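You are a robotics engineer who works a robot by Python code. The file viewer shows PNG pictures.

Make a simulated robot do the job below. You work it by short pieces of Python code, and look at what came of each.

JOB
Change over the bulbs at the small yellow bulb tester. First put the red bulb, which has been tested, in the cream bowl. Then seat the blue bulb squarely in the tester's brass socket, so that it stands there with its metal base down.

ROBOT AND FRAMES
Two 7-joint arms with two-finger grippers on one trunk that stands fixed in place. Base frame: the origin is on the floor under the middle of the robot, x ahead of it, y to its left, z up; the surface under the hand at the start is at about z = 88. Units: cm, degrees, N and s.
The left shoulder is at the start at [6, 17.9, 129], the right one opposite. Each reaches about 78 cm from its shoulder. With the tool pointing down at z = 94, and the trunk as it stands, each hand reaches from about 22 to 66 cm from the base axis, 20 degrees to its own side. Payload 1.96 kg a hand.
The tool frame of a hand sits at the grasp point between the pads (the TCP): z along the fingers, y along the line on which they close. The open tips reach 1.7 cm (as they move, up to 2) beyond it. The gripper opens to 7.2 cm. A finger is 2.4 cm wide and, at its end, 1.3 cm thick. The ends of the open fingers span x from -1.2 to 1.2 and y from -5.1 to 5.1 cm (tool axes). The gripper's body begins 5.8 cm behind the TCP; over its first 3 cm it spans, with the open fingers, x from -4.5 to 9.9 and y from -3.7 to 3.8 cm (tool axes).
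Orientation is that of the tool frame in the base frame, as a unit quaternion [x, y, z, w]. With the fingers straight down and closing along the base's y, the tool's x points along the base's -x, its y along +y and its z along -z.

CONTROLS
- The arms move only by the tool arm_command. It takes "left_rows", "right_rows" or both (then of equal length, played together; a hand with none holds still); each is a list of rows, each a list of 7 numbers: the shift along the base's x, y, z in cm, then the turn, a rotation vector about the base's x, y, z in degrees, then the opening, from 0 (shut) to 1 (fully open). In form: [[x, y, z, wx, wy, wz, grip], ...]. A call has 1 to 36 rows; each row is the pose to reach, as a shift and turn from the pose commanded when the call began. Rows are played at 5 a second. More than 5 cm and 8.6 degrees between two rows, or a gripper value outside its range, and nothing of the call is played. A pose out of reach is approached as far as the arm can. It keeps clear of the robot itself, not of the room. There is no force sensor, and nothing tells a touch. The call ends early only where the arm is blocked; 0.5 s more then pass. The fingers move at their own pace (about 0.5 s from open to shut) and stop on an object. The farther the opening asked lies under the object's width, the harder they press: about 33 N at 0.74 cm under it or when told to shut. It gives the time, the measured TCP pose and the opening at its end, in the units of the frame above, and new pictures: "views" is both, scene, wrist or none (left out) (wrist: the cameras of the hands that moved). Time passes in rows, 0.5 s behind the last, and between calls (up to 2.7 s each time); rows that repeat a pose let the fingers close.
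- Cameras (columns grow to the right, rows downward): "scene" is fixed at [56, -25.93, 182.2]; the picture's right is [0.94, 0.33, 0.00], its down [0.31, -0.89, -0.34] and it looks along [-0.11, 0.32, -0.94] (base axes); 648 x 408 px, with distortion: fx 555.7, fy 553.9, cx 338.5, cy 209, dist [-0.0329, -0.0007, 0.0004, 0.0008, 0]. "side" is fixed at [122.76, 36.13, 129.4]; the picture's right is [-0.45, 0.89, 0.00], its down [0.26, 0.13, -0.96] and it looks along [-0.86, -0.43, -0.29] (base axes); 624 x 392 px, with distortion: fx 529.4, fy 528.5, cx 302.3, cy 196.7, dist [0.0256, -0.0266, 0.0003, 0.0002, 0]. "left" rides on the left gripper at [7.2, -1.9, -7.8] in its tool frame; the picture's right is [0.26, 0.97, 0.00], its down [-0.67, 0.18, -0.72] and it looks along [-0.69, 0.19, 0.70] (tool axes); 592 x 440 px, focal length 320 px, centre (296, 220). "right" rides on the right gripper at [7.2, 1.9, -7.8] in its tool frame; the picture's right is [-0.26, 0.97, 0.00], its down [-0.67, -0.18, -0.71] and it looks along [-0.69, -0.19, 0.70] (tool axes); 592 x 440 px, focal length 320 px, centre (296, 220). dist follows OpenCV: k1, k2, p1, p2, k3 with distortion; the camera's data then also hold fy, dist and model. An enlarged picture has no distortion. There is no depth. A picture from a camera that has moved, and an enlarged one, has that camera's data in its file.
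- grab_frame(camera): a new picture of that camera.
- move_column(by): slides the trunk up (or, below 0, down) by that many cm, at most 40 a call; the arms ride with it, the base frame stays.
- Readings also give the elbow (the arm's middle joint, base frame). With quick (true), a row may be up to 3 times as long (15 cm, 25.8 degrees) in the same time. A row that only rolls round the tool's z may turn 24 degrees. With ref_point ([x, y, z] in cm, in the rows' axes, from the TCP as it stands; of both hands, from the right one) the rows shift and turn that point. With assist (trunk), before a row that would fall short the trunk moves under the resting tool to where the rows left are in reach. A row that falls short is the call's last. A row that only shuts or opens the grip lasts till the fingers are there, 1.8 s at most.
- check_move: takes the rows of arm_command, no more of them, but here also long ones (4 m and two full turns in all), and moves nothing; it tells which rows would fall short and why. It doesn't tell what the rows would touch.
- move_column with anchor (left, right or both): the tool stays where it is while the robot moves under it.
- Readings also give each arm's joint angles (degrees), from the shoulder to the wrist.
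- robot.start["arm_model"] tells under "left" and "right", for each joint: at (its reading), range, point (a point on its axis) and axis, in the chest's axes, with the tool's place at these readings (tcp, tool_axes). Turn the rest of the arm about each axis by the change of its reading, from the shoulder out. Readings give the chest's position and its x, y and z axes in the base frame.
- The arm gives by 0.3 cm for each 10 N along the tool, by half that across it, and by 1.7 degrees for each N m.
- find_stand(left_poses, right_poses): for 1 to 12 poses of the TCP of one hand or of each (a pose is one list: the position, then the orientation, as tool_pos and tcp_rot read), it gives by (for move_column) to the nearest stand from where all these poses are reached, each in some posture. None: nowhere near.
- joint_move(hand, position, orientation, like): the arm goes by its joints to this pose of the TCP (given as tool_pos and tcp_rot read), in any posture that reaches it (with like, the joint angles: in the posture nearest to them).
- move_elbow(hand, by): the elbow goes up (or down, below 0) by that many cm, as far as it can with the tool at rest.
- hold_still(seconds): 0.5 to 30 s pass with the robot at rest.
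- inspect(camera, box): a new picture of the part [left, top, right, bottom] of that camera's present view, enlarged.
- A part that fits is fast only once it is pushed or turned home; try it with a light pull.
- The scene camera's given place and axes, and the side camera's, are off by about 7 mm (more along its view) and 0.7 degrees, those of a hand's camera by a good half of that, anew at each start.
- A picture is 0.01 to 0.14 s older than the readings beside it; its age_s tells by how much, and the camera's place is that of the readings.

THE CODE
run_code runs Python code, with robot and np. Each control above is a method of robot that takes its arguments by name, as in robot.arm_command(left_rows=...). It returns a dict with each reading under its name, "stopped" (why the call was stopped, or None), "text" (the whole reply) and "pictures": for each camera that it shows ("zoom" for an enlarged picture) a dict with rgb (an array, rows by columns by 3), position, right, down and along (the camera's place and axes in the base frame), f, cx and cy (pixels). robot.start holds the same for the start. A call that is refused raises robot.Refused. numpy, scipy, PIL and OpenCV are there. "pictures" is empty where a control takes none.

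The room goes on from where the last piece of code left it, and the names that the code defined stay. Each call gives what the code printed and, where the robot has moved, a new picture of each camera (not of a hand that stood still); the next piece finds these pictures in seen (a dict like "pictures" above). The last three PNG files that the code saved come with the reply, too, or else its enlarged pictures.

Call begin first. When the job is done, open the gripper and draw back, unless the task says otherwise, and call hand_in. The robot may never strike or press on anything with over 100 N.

Request:
begin()

```text
The code runs in /workdir/runs/start0.
time: 0.0
left_tool_pos: [42.88, 25.66, 115.98]
left_tcp_rot: [-0.001, 1.0, 0.0, -0.001]
left_width: 7.21
left_joint angles: [11.6, 19.0, -0.4, 113.2, 0.2, 47.8, -12.1]
left_elbow: [17.86, 20.25, 153.39]
right_tool_pos: [38.54, -11.47, 121.2]
right_tcp_rot: [-0.001, 1.0, 0.0, 0.0]
right_width: 7.22
right_joint angles: [-16.1, 4.5, -5.2, 121.4, 0.6, 54.1, 10.5]
right_elbow: [11.16, -16.38, 155.81]
trunk travel left (down, up): [-83.5, 15.5]
chest position: [0.23, 0.01, 128.89]
chest axes: [[1.0, -0.0002, -0.0015], [0.0002, 1.0, -0.0003], [0.0015, 0.0003, 1.0]]
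at 0 s; pictures: scene, right, left, side
```

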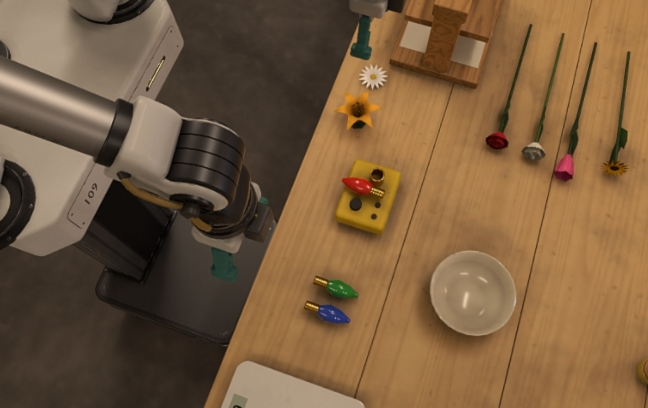

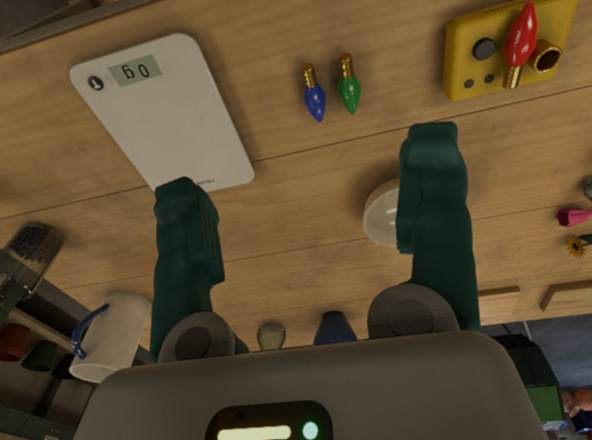

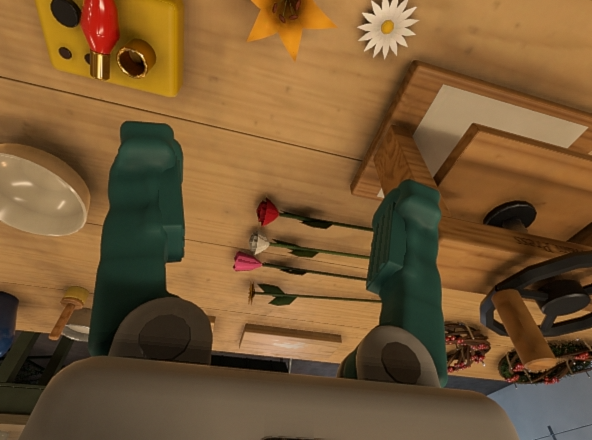

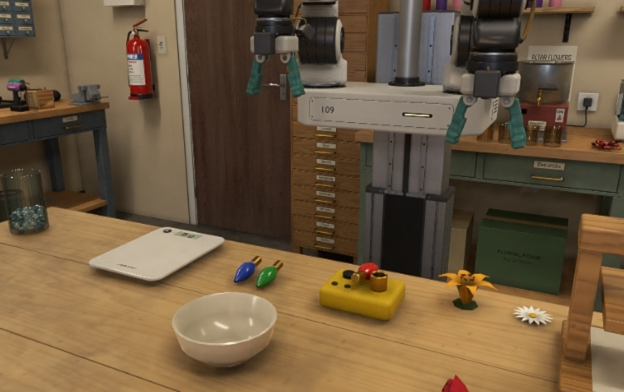

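```python
import cv2
from PIL import Image
print(robot.start.keys())
print(robot.start['arm_model'])
for k,v in robot.start['pictures'].items():
    print(k,{a:b for a,b in v.items() if a!='rgb'})
def save(p,name):
    Image.fromarray(p['rgb']).save(name)
a=robot.inspect(camera='scene',box=[320,150,420,245]);
b=robot.inspect(camera='side',box=[305,245,420,330]);
c=robot.inspect(camera='scene',box=[290,260,375,335]);
A=a['pictures']['zoom'];B=b['pictures']['zoom'];C=c['pictures']['zoom']
print(a['text'])
for v in (A,B,C): print(v['rgb'].shape,{a:b for a,b in v.items() if a!='rgb'})
```

```text
dict_keys(['stopped', 'text', 'time', 'left_tool_pos', 'left_tcp_rot', 'left_width', 'left_joint angles', 'left_elbow', 'right_tool_pos', 'right_tcp_rot', 'right_width', 'right_joint angles', 'right_elbow', 'trunk travel left (down, up)', 'chest position', 'chest axes', 'pictures', 'arm_model'])
{'left': {'at': [11.58, 18.96, -0.41, 113.23, 0.18, 47.78, -12.1], 'range': [[-129.0, 129.0], [-18.0, 155.0], [-147.0, 147.0], [2.0, 147.0], [-164.0, 164.0], [-115.0, 55.0], [-172.0, 172.0]], 'point': [[5.82, 17.81, -9.95], [5.81, 17.81, 0.05], [8.37, 18.34, 7.72], [17.56, 20.24, 24.48], [27.09, 22.27, 20.33], [42.54, 25.58, 6.05], [42.55, 25.59, -0.95]], 'axis': [[-0.0015, -0.0003, 1.0], [-0.2007, 0.9796, 0.0], [-0.3169, -0.0649, -0.9462], [-0.2073, 0.9783, 0.0023], [-0.7255, -0.1554, 0.6705], [-0.2094, 0.9778, 0.0], [-0.002, -0.0004, 1.0]], 'slides': [False, False, False, False, False, False, False], 'tcp': [42.58, 25.59, -12.75], 'tool_axes': [[-1.0, 0.0002, -0.002], [0.0002, 1.0, 0.0004], [0.002, 0.0004, -1.0]]}, 'right': {'at': [-16.06, 4.5, -5.19, 121.39, 0.56, 54.07, 10.52], 'range': [[-129.0, 129.0], [-18.0, 155.0], [-147.0, 147.0], [2.0, 147.0], [-164.0, 164.0], [-115.0, 55.0], [-172.0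, 172.0]], 'point': [[5.82, -17.9, -9.96], [5.81, -17.9, 0.04], [6.4, -17.73, 8.12], [11.18, -16.67, 26.69], [21.15, -14.78, 23.64], [38.13, -11.61, 11.19], [38.15, -11.6, 4.19]], 'axis': [[0.0015, 0.0003, -1.0], [-0.2766, 0.961, -0.0001], [0.0739, 0.0213, 0.997], [-0.1888, 0.982, -0.007], [0.7974, 0.1491, -0.5847], [-0.1832, 0.9831, 0.0008], [0.0023, 0.0013, -1.0]], 'slides': [False, False, False, False, False, False, False], 'tcp': [38.17, -11.58, -7.61], 'tool_axes': [[-1.0, -0.0006, -0.0023], [-0.0006, 1.0, 0.0013], [0.0023, 0.0013, -1.0]]}}
scene {'position': array([ 56.  , -25.93, 182.2 ]), 'right': array([0.9427, 0.3335, 0.    ]), 'down': array([ 0.3133, -0.8856, -0.343 ]), 'along': array([-0.1144,  0.3233, -0.9393]), 'f': 555.7, 'cx': 338.5, 'cy': 209.0, 'fy': 553.9, 'dist': array([-0.0329, -0.0007,  0.0004,  0.0008,  0.    ]), 'model': 'radial', 'age_s': 0.037}
right {'position': array([ 31.3 ,  -9.47, 129.01]), 'right': array([2.608e-01, 9.654e-01, 7.000e-04]), 'down': array([ 0.6753, -0.1829,  0.7145]), 'along': array([ 0.6899, -0.1858, -0.6996]), 'f': 320.4, 'cx': 296.0, 'cy': 220.0, 'age_s': 0.026}
left {'position': array([ 35.75,  23.58, 123.77]), 'right': array([-2.626e-01,  9.649e-01,  2.000e-04]), 'down': array([0.6741, 0.1833, 0.7155]), 'along': array([ 0.6904,  0.1881, -0.6986]), 'f': 320.4, 'cx': 296.0, 'cy': 220.0, 'age_s': 0.037}
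side {'position': array([122.76,  36.13, 129.4 ]), 'right': array([-0.4475,  0.8943,  0.    ]), 'down': array([ 0.2572,  0.1287, -0.9578]), 'along': array([-0.8565, -0.4286, -0.2876]), 'f': 529.4, 'cx': 302.3, 'cy': 196.7, 'fy': 528.5, 'dist': array([ 0.0256, -0.0266,  0.0003,  0.0002,  0.    ]), 'model': 'radial', 'age_s': 0.047}
4.30 times; it has an f, cx and cy of its own
(411, 648, 3) {'position': array([ 56.  , -25.93, 182.2 ]), 'right': array([0.9427, 0.3335, 0.    ]), 'down': array([ 0.3133, -0.8856, -0.343 ]), 'along': array([-0.1144,  0.3233, -0.9393]), 'f': 2391.3, 'cx': 188.3, 'cy': 254.9, 'age_s': 0.037}
(388, 624, 3) {'position': array([122.76,  36.13, 129.4 ]), 'right': array([-0.4475,  0.8943,  0.    ]), 'down': array([ 0.2572,  0.1287, -0.9578]), 'along': array([-0.8565, -0.4286, -0.2876]), 'f': 2419.0, 'cx': 37.2, 'cy': -220.7, 'age_s': 0.047}
(411, 648, 3) {'position': array([ 56.  , -25.93, 182.2 ]), 'right': array([0.9427, 0.3335, 0.    ]), 'down': array([ 0.3133, -0.8856, -0.343 ]), 'along': array([-0.1144,  0.3233, -0.9393]), 'f': 3021.2, 'cx': 356.9, 'cy': -278.2, 'age_s': 0.037}
at 0 s; pictures: 002_zoom.png, 003_zoom.png, 004_zoom.png
```

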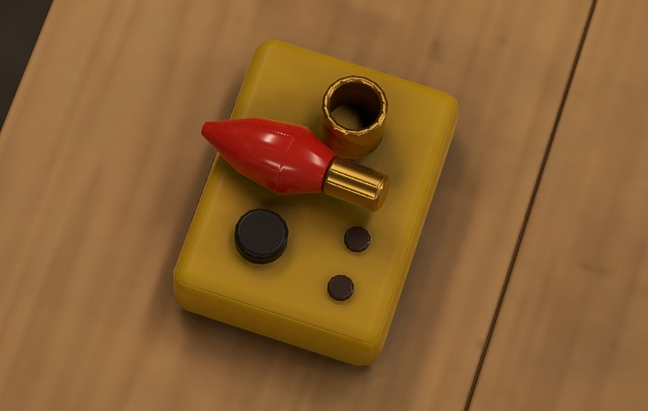

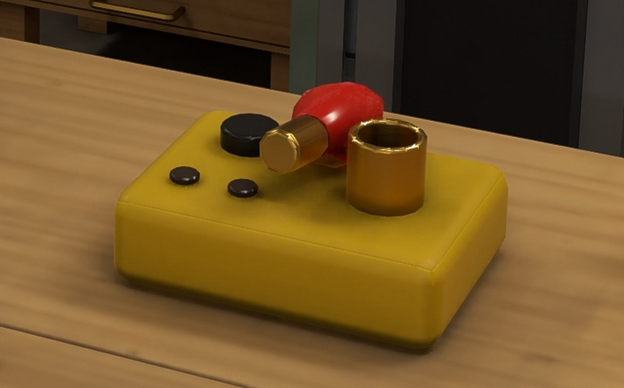

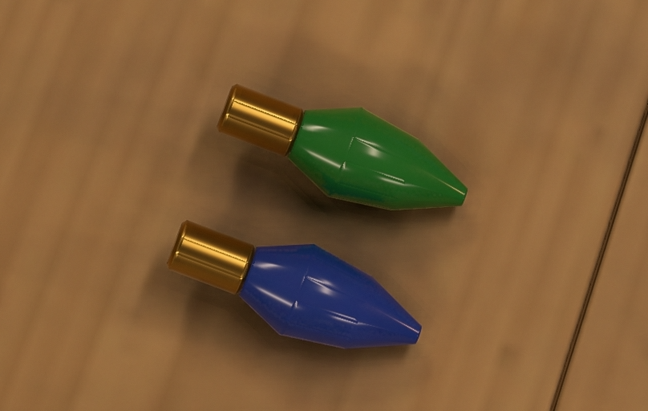

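```python
from scipy.spatial.transform import Rotation as R
np.set_printoptions(precision=2,suppress=True)
def ray(p,u,v):
    x=(u-p['cx'])/p['f']; y=(v-p['cy'])/p.get('fy',p['f'])
    if 'dist' in p:
        xy=cv2.undistortPoints(np.array([[[x,y]]],float),np.eye(3),np.array(p['dist'],float))[0,0]; x,y=xy
    d=np.array(p['along'])+x*np.array(p['right'])+y*np.array(p['down'])
    return np.array(p['position'],float),d/np.linalg.norm(d)
def onz(p,u,v,z):
    o,d=ray(p,u,v); return o+d*(z-o[2])/d[2]
def tri(*obs):
    M=np.zeros((3,3));b=np.zeros(3);rs=[ray(*o) for o in obs]
    for o,d in rs:
        P=np.eye(3)-np.outer(d,d);M+=P;b+=P@o
    X=np.linalg.solve(M,b)
    return X,np.array([np.linalg.norm(np.cross(X-o,d)) for o,d in rs])
def proj(p,X):
    d=np.array(X)-p['position'];z=d@p['along']
    return np.array([p['cx']+p['f']*(d@p['right'])/z,p['cy']+p.get('fy',p['f'])*(d@p['down'])/z])
S=robot.start['pictures']
print('socket top',tri((A,354,103),(B,387,133)),tri((S['left'],134,63),(S['right'],547,60)))
print('red base end',tri((A,381,193),(B,280,152)),tri((S['left'],100,76),(S['right'],512,84)))
print('button',tri((A,261,232),(B,249,124)),tri((S['left'],65,12),(S['right'],484,49)))
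print('led',tri((A,357,238),(B,242,186)),tri((A,340,286),(B,184,174)))
print('blue tip',tri((C,419,335),(S['side'],235,281),(S['right'],320,121)))
print('blue base',tri((C,177,245),(S['side'],259,258),(S['right'],308,65)))
print('green tip',tri((C,464,197),(S['side'],258,286),(S['right'],353,113)))
print('green base',tri((C,227,107),(S['side'],281,263),(S['right'],346,55)))
for z in (93,94,95): print('bowl',onz(S['scene'],473,292,z),onz(S['side'],225,319,z))
a=robot.inspect(camera='right',box=[430,0,592,120]);D=a['pictures']['zoom']
a=robot.inspect(camera='left',box=[30,0,192,120]);E=a['pictures']['zoom']
a=robot.inspect(camera='right',box=[270,40,390,130]);F=a['pictures']['zoom']
```

```text
socket top (array([49.36, 12.83, 93.88]), array([0., 0.])) (array([49.78, 12.5 , 93.95]), array([0.02, 0.02]))
red base end (array([51.54,  9.72, 93.41]), array([0.05, 0.05])) (array([51.61,  9.48, 94.04]), array([0.1, 0.1]))
button (array([47.45,  6.99, 92.2 ]), array([0.04, 0.04])) (array([47.64,  6.71, 92.45]), array([0.01, 0.01]))
led (array([51.14,  8.23, 91.63]), array([0.03, 0.03])) (array([51.14,  6.04, 91.62]), array([0.02, 0.02]))
blue tip (array([ 53.06, -11.94,  88.93]), array([0.09, 0.12, 0.04]))
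blue base (array([ 45.17, -11.86,  90.15]), array([0.26, 0.17, 0.11]))
green tip (array([53.01, -7.42, 88.96]), array([0.13, 0.2 , 0.1 ]))
green base (array([45.17, -7.32, 90.08]), array([0.24, 0.26, 0.09]))
bowl [70.52 -1.51 93.  ] [70.4  -1.73 93.  ]
bowl [70.35 -1.79 94.  ] [71.84 -0.69 94.  ]
bowl [70.19 -2.06 95.  ] [73.28  0.35 95.  ]
at 0 s; pictures: 005_zoom.png, 006_zoom.png, 007_zoom.png
```

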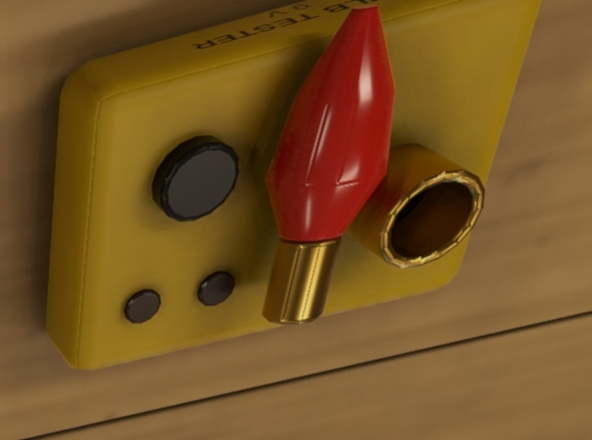

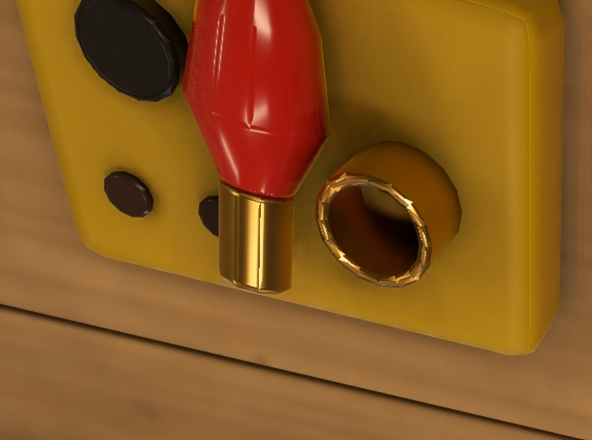

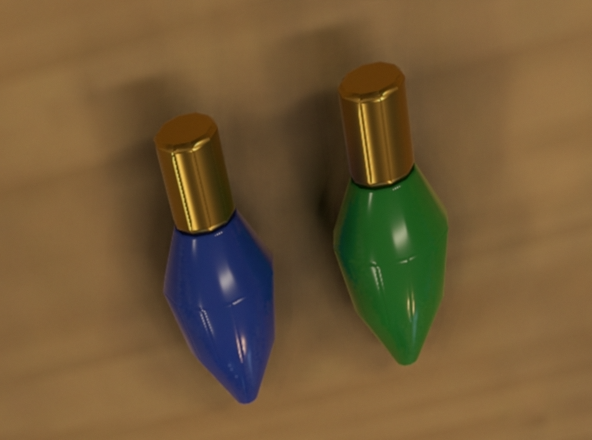

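```python
import time, pickle
DOWN=R.from_quat([0,1,0,0])
last=dict(robot.start)
cmd={h:[np.array(last[h+'_tool_pos'],float),R.from_quat(last[h+'_tcp_rot']),1.0] for h in('left','right')}
def ori(yaw=0,pitch=0,roll=0,spin=0):
    # pitch>0: fingers lean forward; yaw about base z; roll about x (before yaw); spin about tool z
    return R.from_euler('z',yaw,degrees=True)*R.from_euler('x',roll,degrees=True)*R.from_euler('y',-pitch,degrees=True)*DOWN*R.from_euler('z',spin,degrees=True)
def mkrows(h,way,step=3.0,ang=6.0):
    p0,r0,g0=cmd[h];rows=[];p,r,g=p0,r0,g0
    for (p1,r1,g1) in way:
        p1=p if p1 is None else np.array(p1,float); r1=r if r1 is None else r1; g1=g if g1 is None else g1
        dv=(r1*r.inv()).as_rotvec()
        n=max(1,int(np.ceil(max(np.linalg.norm(p1-p)/step,np.degrees(np.linalg.norm(dv))/ang))))
        for i in range(1,n+1):
            t=i/n
            rr=R.from_rotvec(dv*t)*r
            rows.append([*(p+(p1-p)*t-p0),*np.degrees((rr*r0.inv()).as_rotvec()),g+(g1-g)*t])
        p,r,g=p1,r1,g1
    return [[float(x) for x in w] for w in rows],[p,r,g]
def rep(o,h):
    p=np.array(o[h+'_tool_pos']);r=R.from_quat(o[h+'_tcp_rot'])
    print(h,'t',o['time'],'pos',p,'err',p-cmd[h][0],'rerr',np.degrees((r*cmd[h][1].inv()).as_rotvec()),'w',o[h+'_width'],'J',o[h+'_joint angles'],'stopped',o['stopped'])
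def path(h,way,step=3.0,ang=6.0,views='none',quiet=False):
    global last
    rows,end=mkrows(h,way,step,ang)
    o=robot.arm_command(**{h+'_rows':rows},views=views)
    cmd[h]=end; last=o
    if not quiet or o['stopped']: rep(o,h)
    if o['stopped']: print(o['text']); raise RuntimeError('stopped')
    return o
def go(h,p=None,r=None,g=None,**k): return path(h,[(p,r,g)],**k)
def chk(h,way,step=3.0,ang=6.0):
    rows,end=mkrows(h,way,step,ang)
    o=robot.check_move(**{h+'_rows':rows});print(o['text']);return o
shots=[]
def shot(cam,box=None):
    o=robot.grab_frame(camera=cam) if box is None else robot.inspect(camera=cam,box=[int(x) for x in box])
    p=dict(o['pictures'][cam if box is None else 'zoom']);p['cam']=cam
    if cam in('left','right'):
        p['tp']=np.array(last[cam+'_tool_pos']);p['tr']=R.from_quat(last[cam+'_tcp_rot'])
    shots.append(p);return p
chk('right',[([46,3,106],DOWN,1)])
o=go('right',[46,3,106],DOWN,1)
print(o['text'])
p1=shot('right')
```

```text
every row is in reach
right t 2.9 pos [ 45.83   2.96 106.05] err [-0.17 -0.04  0.05] rerr [0.   0.11 0.11] w 7.22 J [-28.0, 44.0, -0.5, 94.1, 0.6, 41.8, 27.1] stopped None
time: 2.9
left_tool_pos: [42.97, 25.6, 115.96]
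left_tcp_rot: [-0.001, 1.0, -0.001, -0.001]
left_width: 7.21
left_joint angles: [11.6, 18.9, -0.4, 113.3, 0.2, 47.8, -12.1]
left_elbow: [17.86, 20.25, 153.39]
right_tool_pos: [45.83, 2.96, 106.05]
right_tcp_rot: [-0.001, 1.0, 0.0, -0.001]
right_width: 7.22
right_joint angles: [-28.0, 44.0, -0.5, 94.1, 0.6, 41.8, 27.1]
right_elbow: [25.06, -7.87, 145.68]
right joints allow a turn about the tool's z of: [170.0, -230.0]
trunk travel left (down, up): [-83.5, 15.5]
chest position: [0.23, -0.0, 128.92]
chest axes: [[1.0, 0.0, -0.0019], [0.0, 1.0, -0.0008], [0.0019, 0.0008, 1.0]]
at 3 s; pictures: scene, right, side
```

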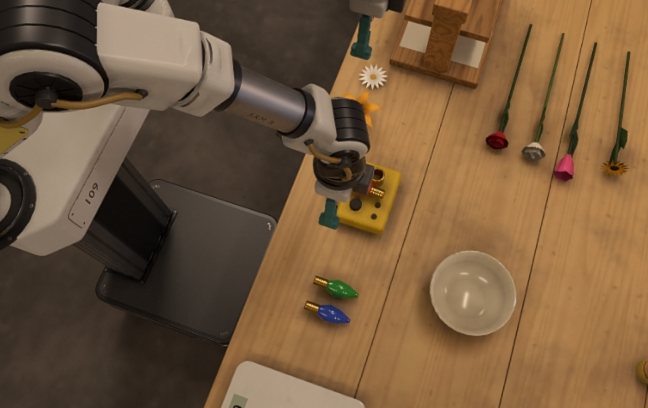

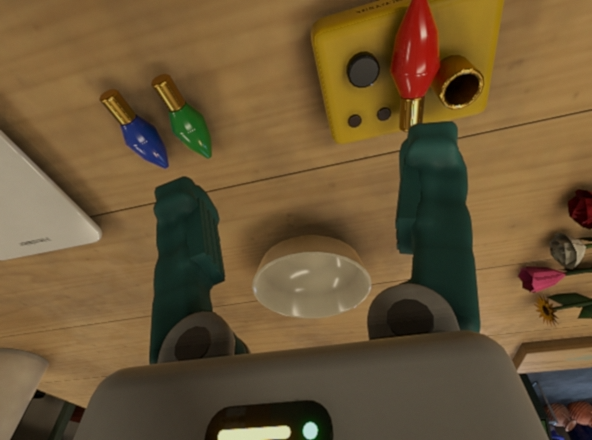

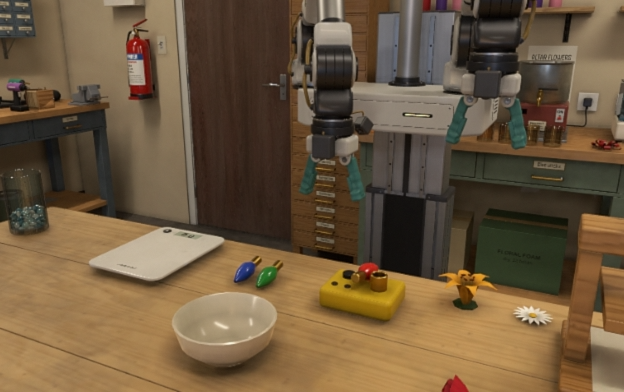

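```python
cal=[p1]
poses=[([43,8,102],ori()),([42,2,103],ori(yaw=35)),([43,10,104],ori(yaw=-30)),([46,6,103],ori(pitch=-12,roll=15)),([44,-6,102],ori(yaw=-10,roll=-10)),([42,-11,101],ori())]
for p,r in poses:
    go('right',p,r,1)
    last=robot.hold_still(seconds=0.5)
    cal.append(shot('right'))
W=np.vstack([np.hstack([c['rgb'] for c in cal[1:3]]),np.hstack([c['rgb'] for c in cal[3:5]]),np.hstack([c['rgb'] for c in cal[5:7]])])
Image.fromarray(W).save('cal.png')
for c in cal: print(c['tr'].inv().apply(c['position']-c['tp']), c['tr'].inv().apply(c['along'])*100,c['tr'].inv().apply(c['right'])*100)
```

```text
right t 3.9 pos [ 42.89   8.   101.96] err [-0.11  0.   -0.04] rerr [-0.11  0.11  0.11] w 7.22 J [-35.4, 50.3, -0.5, 92.2, 0.6, 37.6, 34.6] stopped None
right t 6.1 pos [ 41.96   1.98 103.04] err [-0.04 -0.02  0.04] rerr [ 0.03 -0.11  0.17] w 7.22 J [-22.7, 43.1, 7.3, 104.4, -9.3, 32.9, 0.8] stopped None
right t 9.3 pos [ 42.81   9.9  103.93] err [-0.19 -0.1  -0.07] rerr [-0.08  0.14 -0.13] w 7.22 J [-42.5, 49.3, -7.2, 89.5, 8.2, 41.8, 61.8] stopped None
right t 11.8 pos [ 45.97   5.96 103.16] err [-0.03 -0.04  0.16] rerr [ 0.13 -0.17 -0.11] w 7.22 J [-14.5, 55.0, 12.4, 83.9, 11.2, 47.8, 12.6] stopped None
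right t 13.8 pos [ 43.93  -5.98 102.01] err [-0.07  0.02  0.01] rerr [ 0.22  0.13 -0.15] w 7.22 J [-29.0, 45.8, -9.2, 102.8, -2.8, 37.2, 34.7] stopped None
right t 15.5 pos [ 41.77 -11.1  100.98] err [-0.23 -0.1  -0.02] rerr [-0.23  0.    0.  ] w 7.22 J [-10.3, 41.0, 0.5, 114.8, -1.1, 24.2, 11.9] stopped None
[ 7.21  1.99 -7.72] [-69.05 -18.93  69.8 ] [-26.35  96.47   0.09]
[ 7.24  2.   -7.81] [-69.02 -18.8   69.87] [-26.27  96.49   0.01]
[ 7.28  2.02 -7.87] [-68.95 -18.58  70.  ] [-26.22  96.5   -0.22]
[ 7.32  2.06 -7.86] [-68.99 -18.79  69.91] [-26.23  96.5    0.06]
[ 7.33  1.89 -7.78] [-68.88 -18.71  70.04] [-26.32  96.48  -0.11]
[ 7.18  1.89 -7.9 ] [-69.04 -18.82  69.84] [-26.4   96.46  -0.1 ]
[ 7.21  2.13 -7.86] [-69.13 -18.78  69.77] [-26.41  96.45  -0.2 ]
at 16 s; pictures: scene, right, side, cal.png
```

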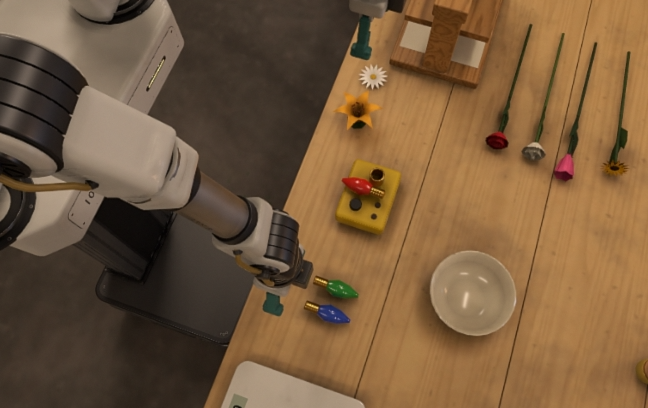

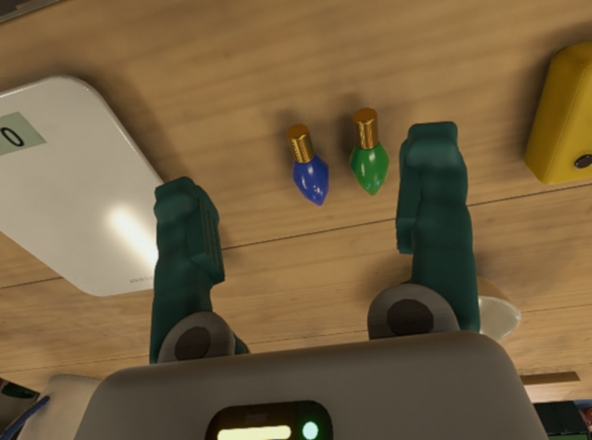

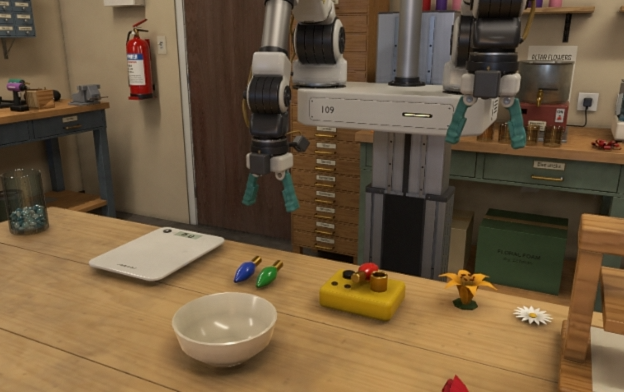

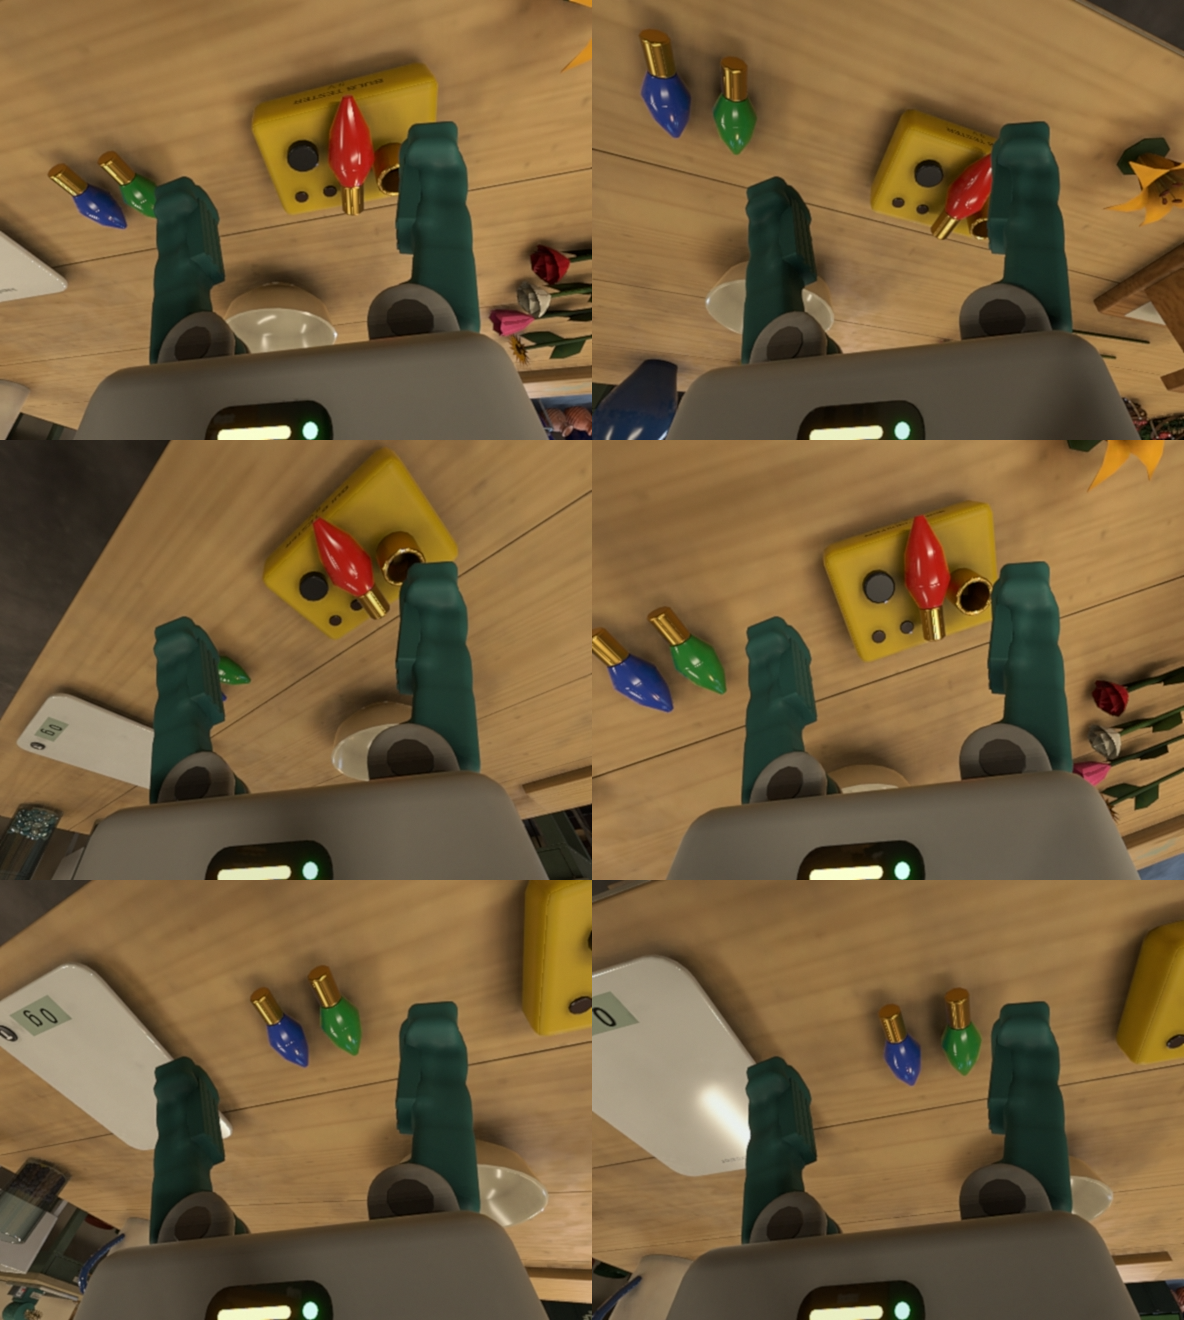

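```python
from scipy.optimize import least_squares
cal0=dict(S['right']);cal0['cam']='right';cal0['tp']=np.array(robot.start['right_tool_pos']);cal0['tr']=R.from_quat(robot.start['right_tcp_rot'])
cal=[cal0]+cal if len(cal)==7 else cal
def projN(p,X):
    d=np.asarray(X,float)-p['position'];z=d@p['along']
    x=(d@p['right'])/z;y=(d@p['down'])/z
    if 'dist' in p:
        k1,k2,q1,q2,k3=p['dist'];r2=x*x+y*y;k=1+k1*r2+k2*r2*r2
        x,y=x*k+2*q1*x*y+q2*(r2+2*x*x),y*k+q1*(r2+2*y*y)+2*q2*x*y
    return np.stack([p['cx']+p['f']*x,p['cy']+p.get('fy',p['f'])*y],-1)
def rect(p,z,x0,x1,y0,y1,res):
    xs=np.arange(x1,x0,-res);ys=np.arange(y1,y0,-res)
    X,Y=np.meshgrid(xs,ys,indexing='ij')
    uv=projN(p,np.stack([X,Y,np.full_like(X,z)],-1)).astype(np.float32)
    return cv2.remap(p['rgb'],uv[...,0],uv[...,1],cv2.INTER_CUBIC)
ims=[rect(c,91.6,43,55,3,16,0.04) for c in cal[:6]]+[rect(S['scene'],91.6,43,55,3,16,0.04),rect(S['left'],91.6,43,55,3,16,0.04)]
Image.fromarray(np.vstack([np.hstack(ims[:4]),np.hstack(ims[4:])])).save('r1.png')
ims=[rect(c,88,36,66,-25,10,0.1) for c in cal]
Image.fromarray(np.vstack([np.hstack(ims[:4]),np.hstack(ims[4:])])).save('r2.png')
```

```text
at 16 s; pictures: r1.png, r2.png
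```

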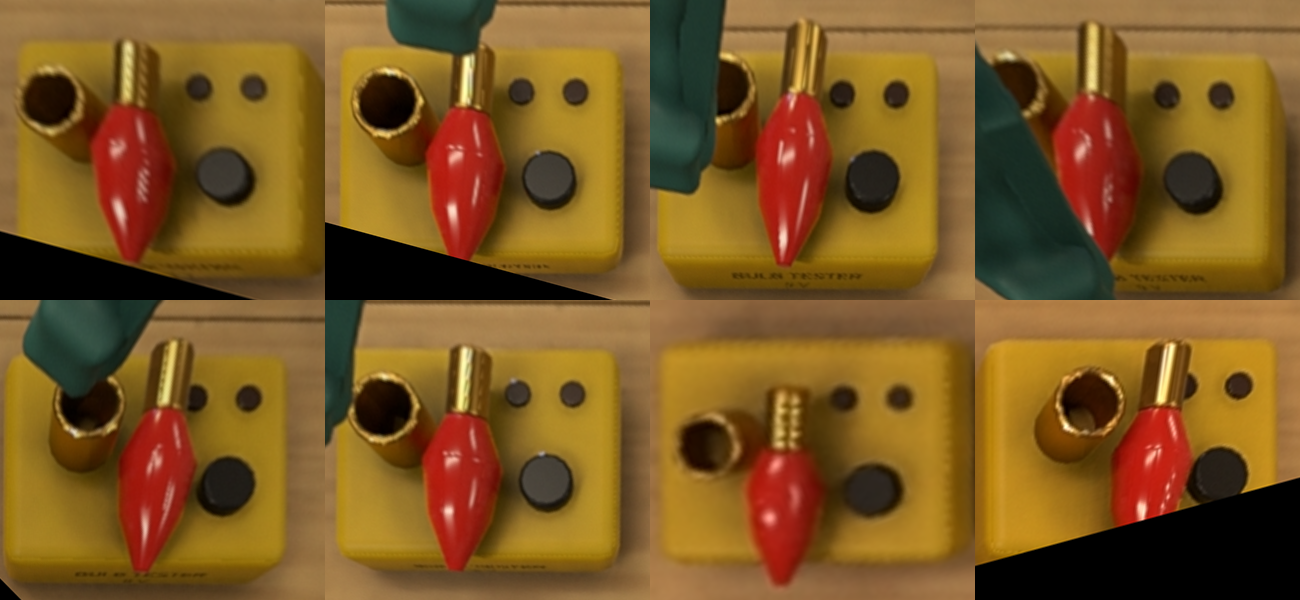

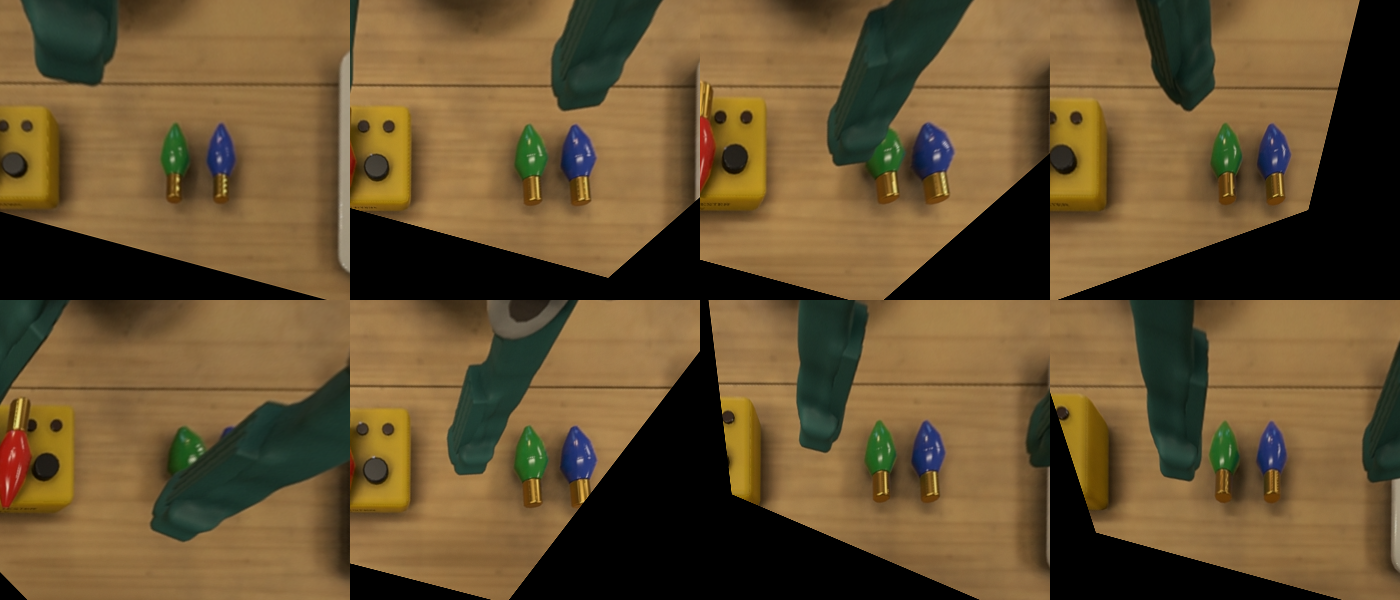

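```python
for sp in (90,-90):
    chk('right',[([48,-8,104],ori(spin=sp),1),(None,ori(spin=2*sp*0.99),1)],step=50,ang=20)
print(last['text'])
```

```text
every row is in reach
every row is in reach
time: 16.0
left_tool_pos: [42.97, 25.55, 115.97]
left_tcp_rot: [-0.001, 1.0, 0.0, -0.001]
left_width: 7.21
left_joint angles: [11.6, 18.9, -0.4, 113.3, 0.2, 47.8, -12.1]
left_elbow: [17.74, 20.32, 153.37]
right_tool_pos: [41.78, -11.11, 100.98]
right_tcp_rot: [0.0, 1.0, -0.002, -0.001]
right_width: 7.22
right_joint angles: [-10.4, 41.0, 0.5, 114.7, -1.1, 24.2, 12.0]
right_elbow: [26.03, -14.42, 147.19]
trunk travel left (down, up): [-83.5, 15.5]
chest position: [0.23, -0.05, 128.92]
chest axes: [[1.0, 0.0, -0.0019], [0.0, 1.0, -0.0004], [0.0019, 0.0004, 1.0]]
at 16 s; pictures: scene, side
```

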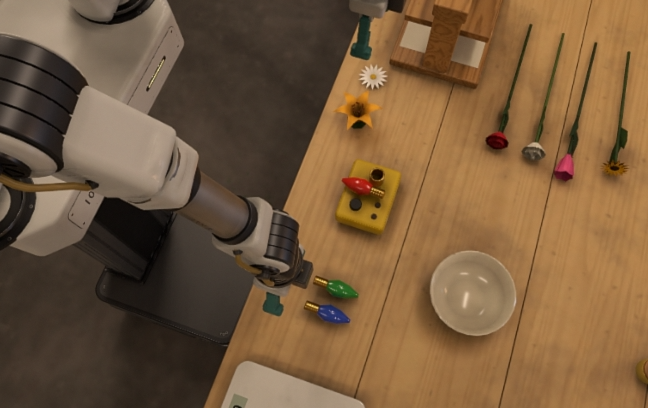

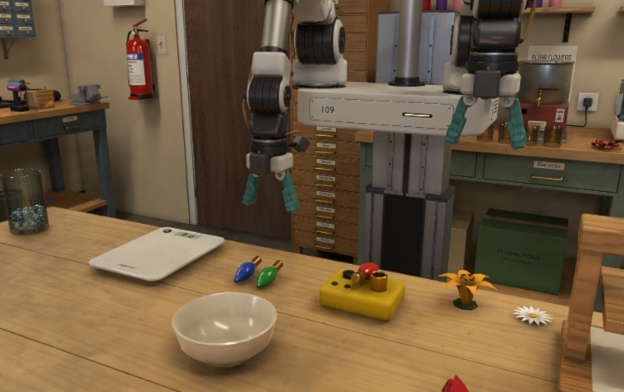

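```python
poses=[([47,-15,101],ori(yaw=80)),([48,1,103],ori(yaw=90)),([53,8,103],ori(yaw=135)),([54,5,103],ori(yaw=179)),([54,-9,101],ori(yaw=179))]
for p,r in poses:
    go('right',p,r,1)
    last=robot.hold_still(seconds=0.5)
    cal.append(shot('right'))
W=np.vstack([np.hstack([c['rgb'] for c in cal[8:10]]),np.hstack([c['rgb'] for c in cal[10:12]])])
Image.fromarray(W).save('cal.png')
ims=[rect(c,91.6,43,55,3,16,0.04) for c in cal[8:12]]
Image.fromarray(np.hstack(ims[:4])).save('r1.png')
```

```text
right t 19.3 pos [ 46.99 -15.07 101.03] err [-0.01 -0.07  0.03] rerr [ 0.07 -0.09 -0.23] w 7.22 J [12.1, 48.1, 18.7, 103.3, -26.1, 32.7, -56.8] stopped None
right t 21.5 pos [ 48.04   0.94 103.15] err [ 0.04 -0.06  0.15] rerr [-0.49  0.16  0.  ] w 7.22 J [-7.6, 52.7, 22.2, 89.4, -26.5, 43.3, -48.4] stopped None
right t 24.8 pos [ 52.81   7.91 103.01] err [-0.19 -0.09  0.01] rerr [-0.11  0.04 -0.39] w 7.22 J [-23.2, 64.8, 10.3, 61.6, -11.7, 54.5, -100.1] stopped None
right t 27.4 pos [ 53.98   4.91 103.08] err [-0.02 -0.09  0.08] rerr [-0.23  0.12  0.08] w 7.22 J [-15.0, 64.9, 18.9, 63.5, -21.3, 54.7, -143.2] stopped None
right t 29.6 pos [ 53.84  -9.17 101.15] err [-0.16 -0.17  0.15] rerr [-0.11  0.12 -0.03] w 7.22 J [2.3, 58.9, 18.4, 80.0, -22.7, 44.6, -154.9] stopped None
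at 30 s; pictures: scene, right, side, cal.png, r1.png
```

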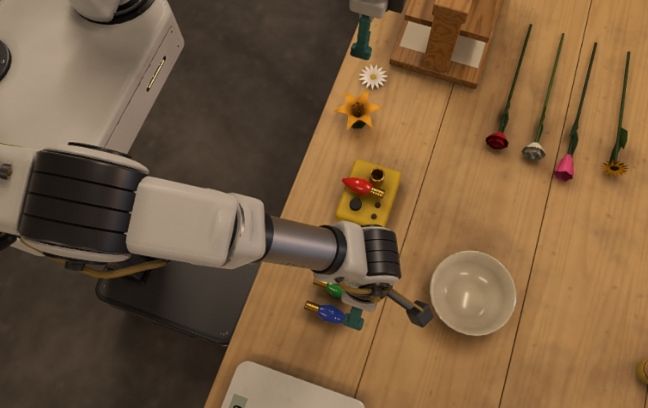

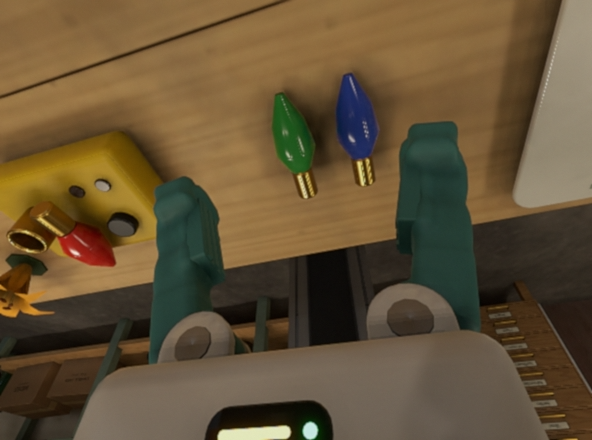

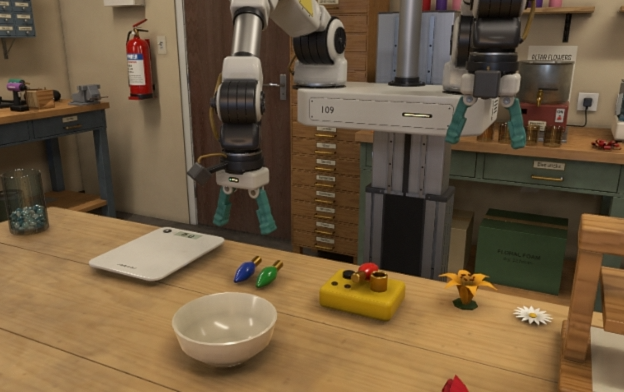

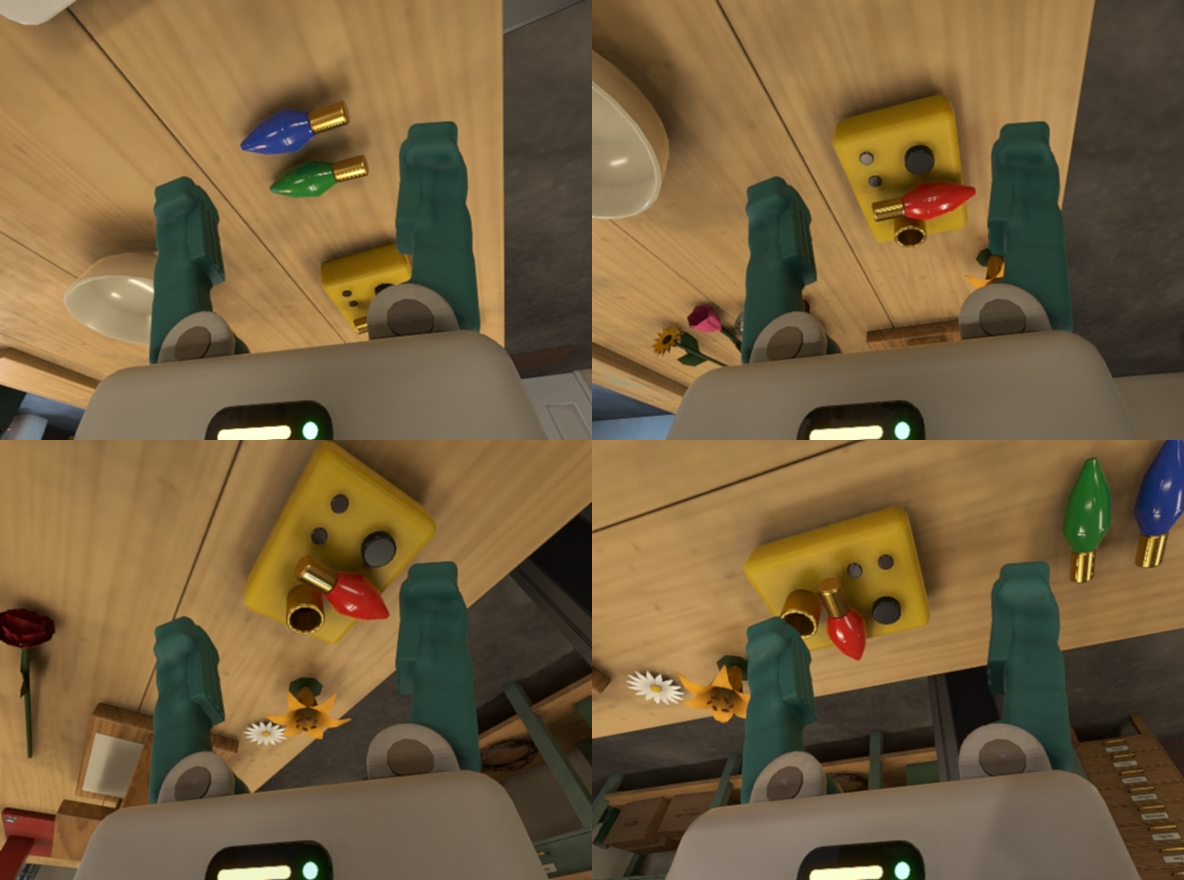

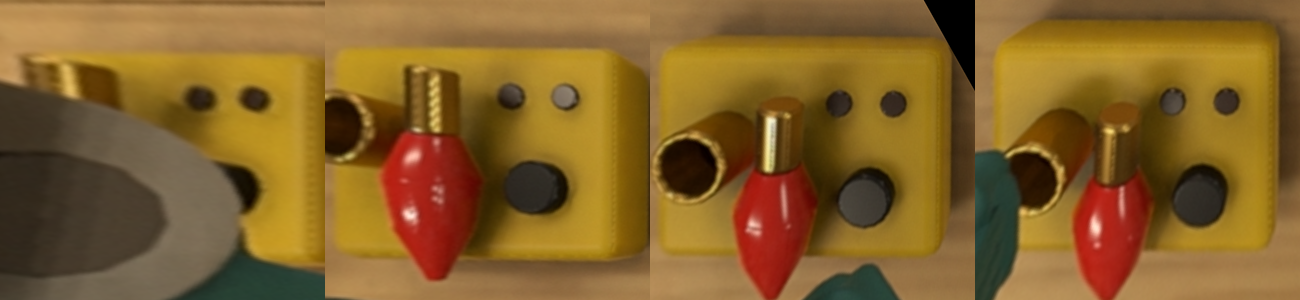

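```python
def hsv(im): return cv2.cvtColor(im,cv2.COLOR_RGB2HSV).astype(int)
def cmask(im,col):
    f=im.astype(float);r,g,b=f[...,0],f[...,1],f[...,2]
    if col=='red': return (g<0.42*r)&(r>45)&(b>0.55*g)|((g<0.3*r)&(r>60))
    if col=='blue': return (b>1.0*r)&(b>1.0*g)&(b>25)
    if col=='green': return (g>1.1*r)&(g>1.6*b)&(g>25)
    if col=='finger': return (g>1.25*r)&(b>0.7*g)&(b<1.05*g)
def outline(p,col,X,rad=5.0,up=4):
    uv=projN(p,X);dep=(np.array(X)-p['position'])@p['along']
    if dep<3: return None
    r=int(rad*p['f']/dep*1.3);H,Wd=p['rgb'].shape[:2]
    x0,y0=max(0,int(uv[0])-r),max(0,int(uv[1])-r);x1,y1=min(Wd,int(uv[0])+r),min(H,int(uv[1])+r)
    if x1-x0<10 or y1-y0<10: return None
    im=cv2.resize(cv2.GaussianBlur(p['rgb'][y0:y1,x0:x1],(0,0),0.6),None,fx=up,fy=up,interpolation=cv2.INTER_CUBIC)
    m=cmask(im,col).astype(np.uint8);m=cv2.morphologyEx(m,cv2.MORPH_OPEN,np.ones((5,5),np.uint8))
    cs,_=cv2.findContours(m,cv2.RETR_EXTERNAL,cv2.CHAIN_APPROX_NONE)
    if not cs: return None
    c=max(cs,key=cv2.contourArea)
    if cv2.contourArea(c)<100*up*up: return None
    hull=cv2.convexHull(c);c=c[:,0]
    fm=cv2.morphologyEx(cmask(im,'finger').astype(np.uint8),cv2.MORPH_OPEN,np.ones((9,9),np.uint8))
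    fm=cv2.dilate(fm,np.ones((6*up,6*up),np.uint8))
    ok=np.array([cv2.pointPolygonTest(hull,(float(a),float(b)),True)<0.9*up for a,b in c])&(fm[c[:,1],c[:,0]]==0)&(c[:,0]>3)&(c[:,1]>3)&(c[:,0]<im.shape[1]-4)&(c[:,1]<im.shape[0]-4)
    c=c[ok];c=c[::max(1,len(c)//50)]
    vis=im.copy()
    for a,b in c: cv2.circle(vis,(int(a),int(b)),2,(255,255,255),-1)
    return (c+0.5)/up+[x0,y0],cv2.resize(vis,(200,200))
cen={'red':[46.8,9.6,92.8],'blue':[50,-11.9,89.4],'green':[50,-7.4,89.4]}
OL={};tiles=[]
for col in cen:
    row=[]
    for i,c in enumerate(cal):
        o=outline(c,col,cen[col],rad=3.5)
        if o is None: row.append(np.zeros((200,200,3),np.uint8));continue
        OL[i,col]=o[0];t=o[1].copy();cv2.putText(t,str(i),(3,20),0,0.7,(255,255,0),2);row.append(t)
    row.append(np.zeros((200,200,3),np.uint8))
    tiles+= [np.hstack(row[:7]),np.hstack(row[7:])]
Image.fromarray(np.vstack(tiles)).save('ol.png')
```

```text
at 30 s; pictures: ol.png
```

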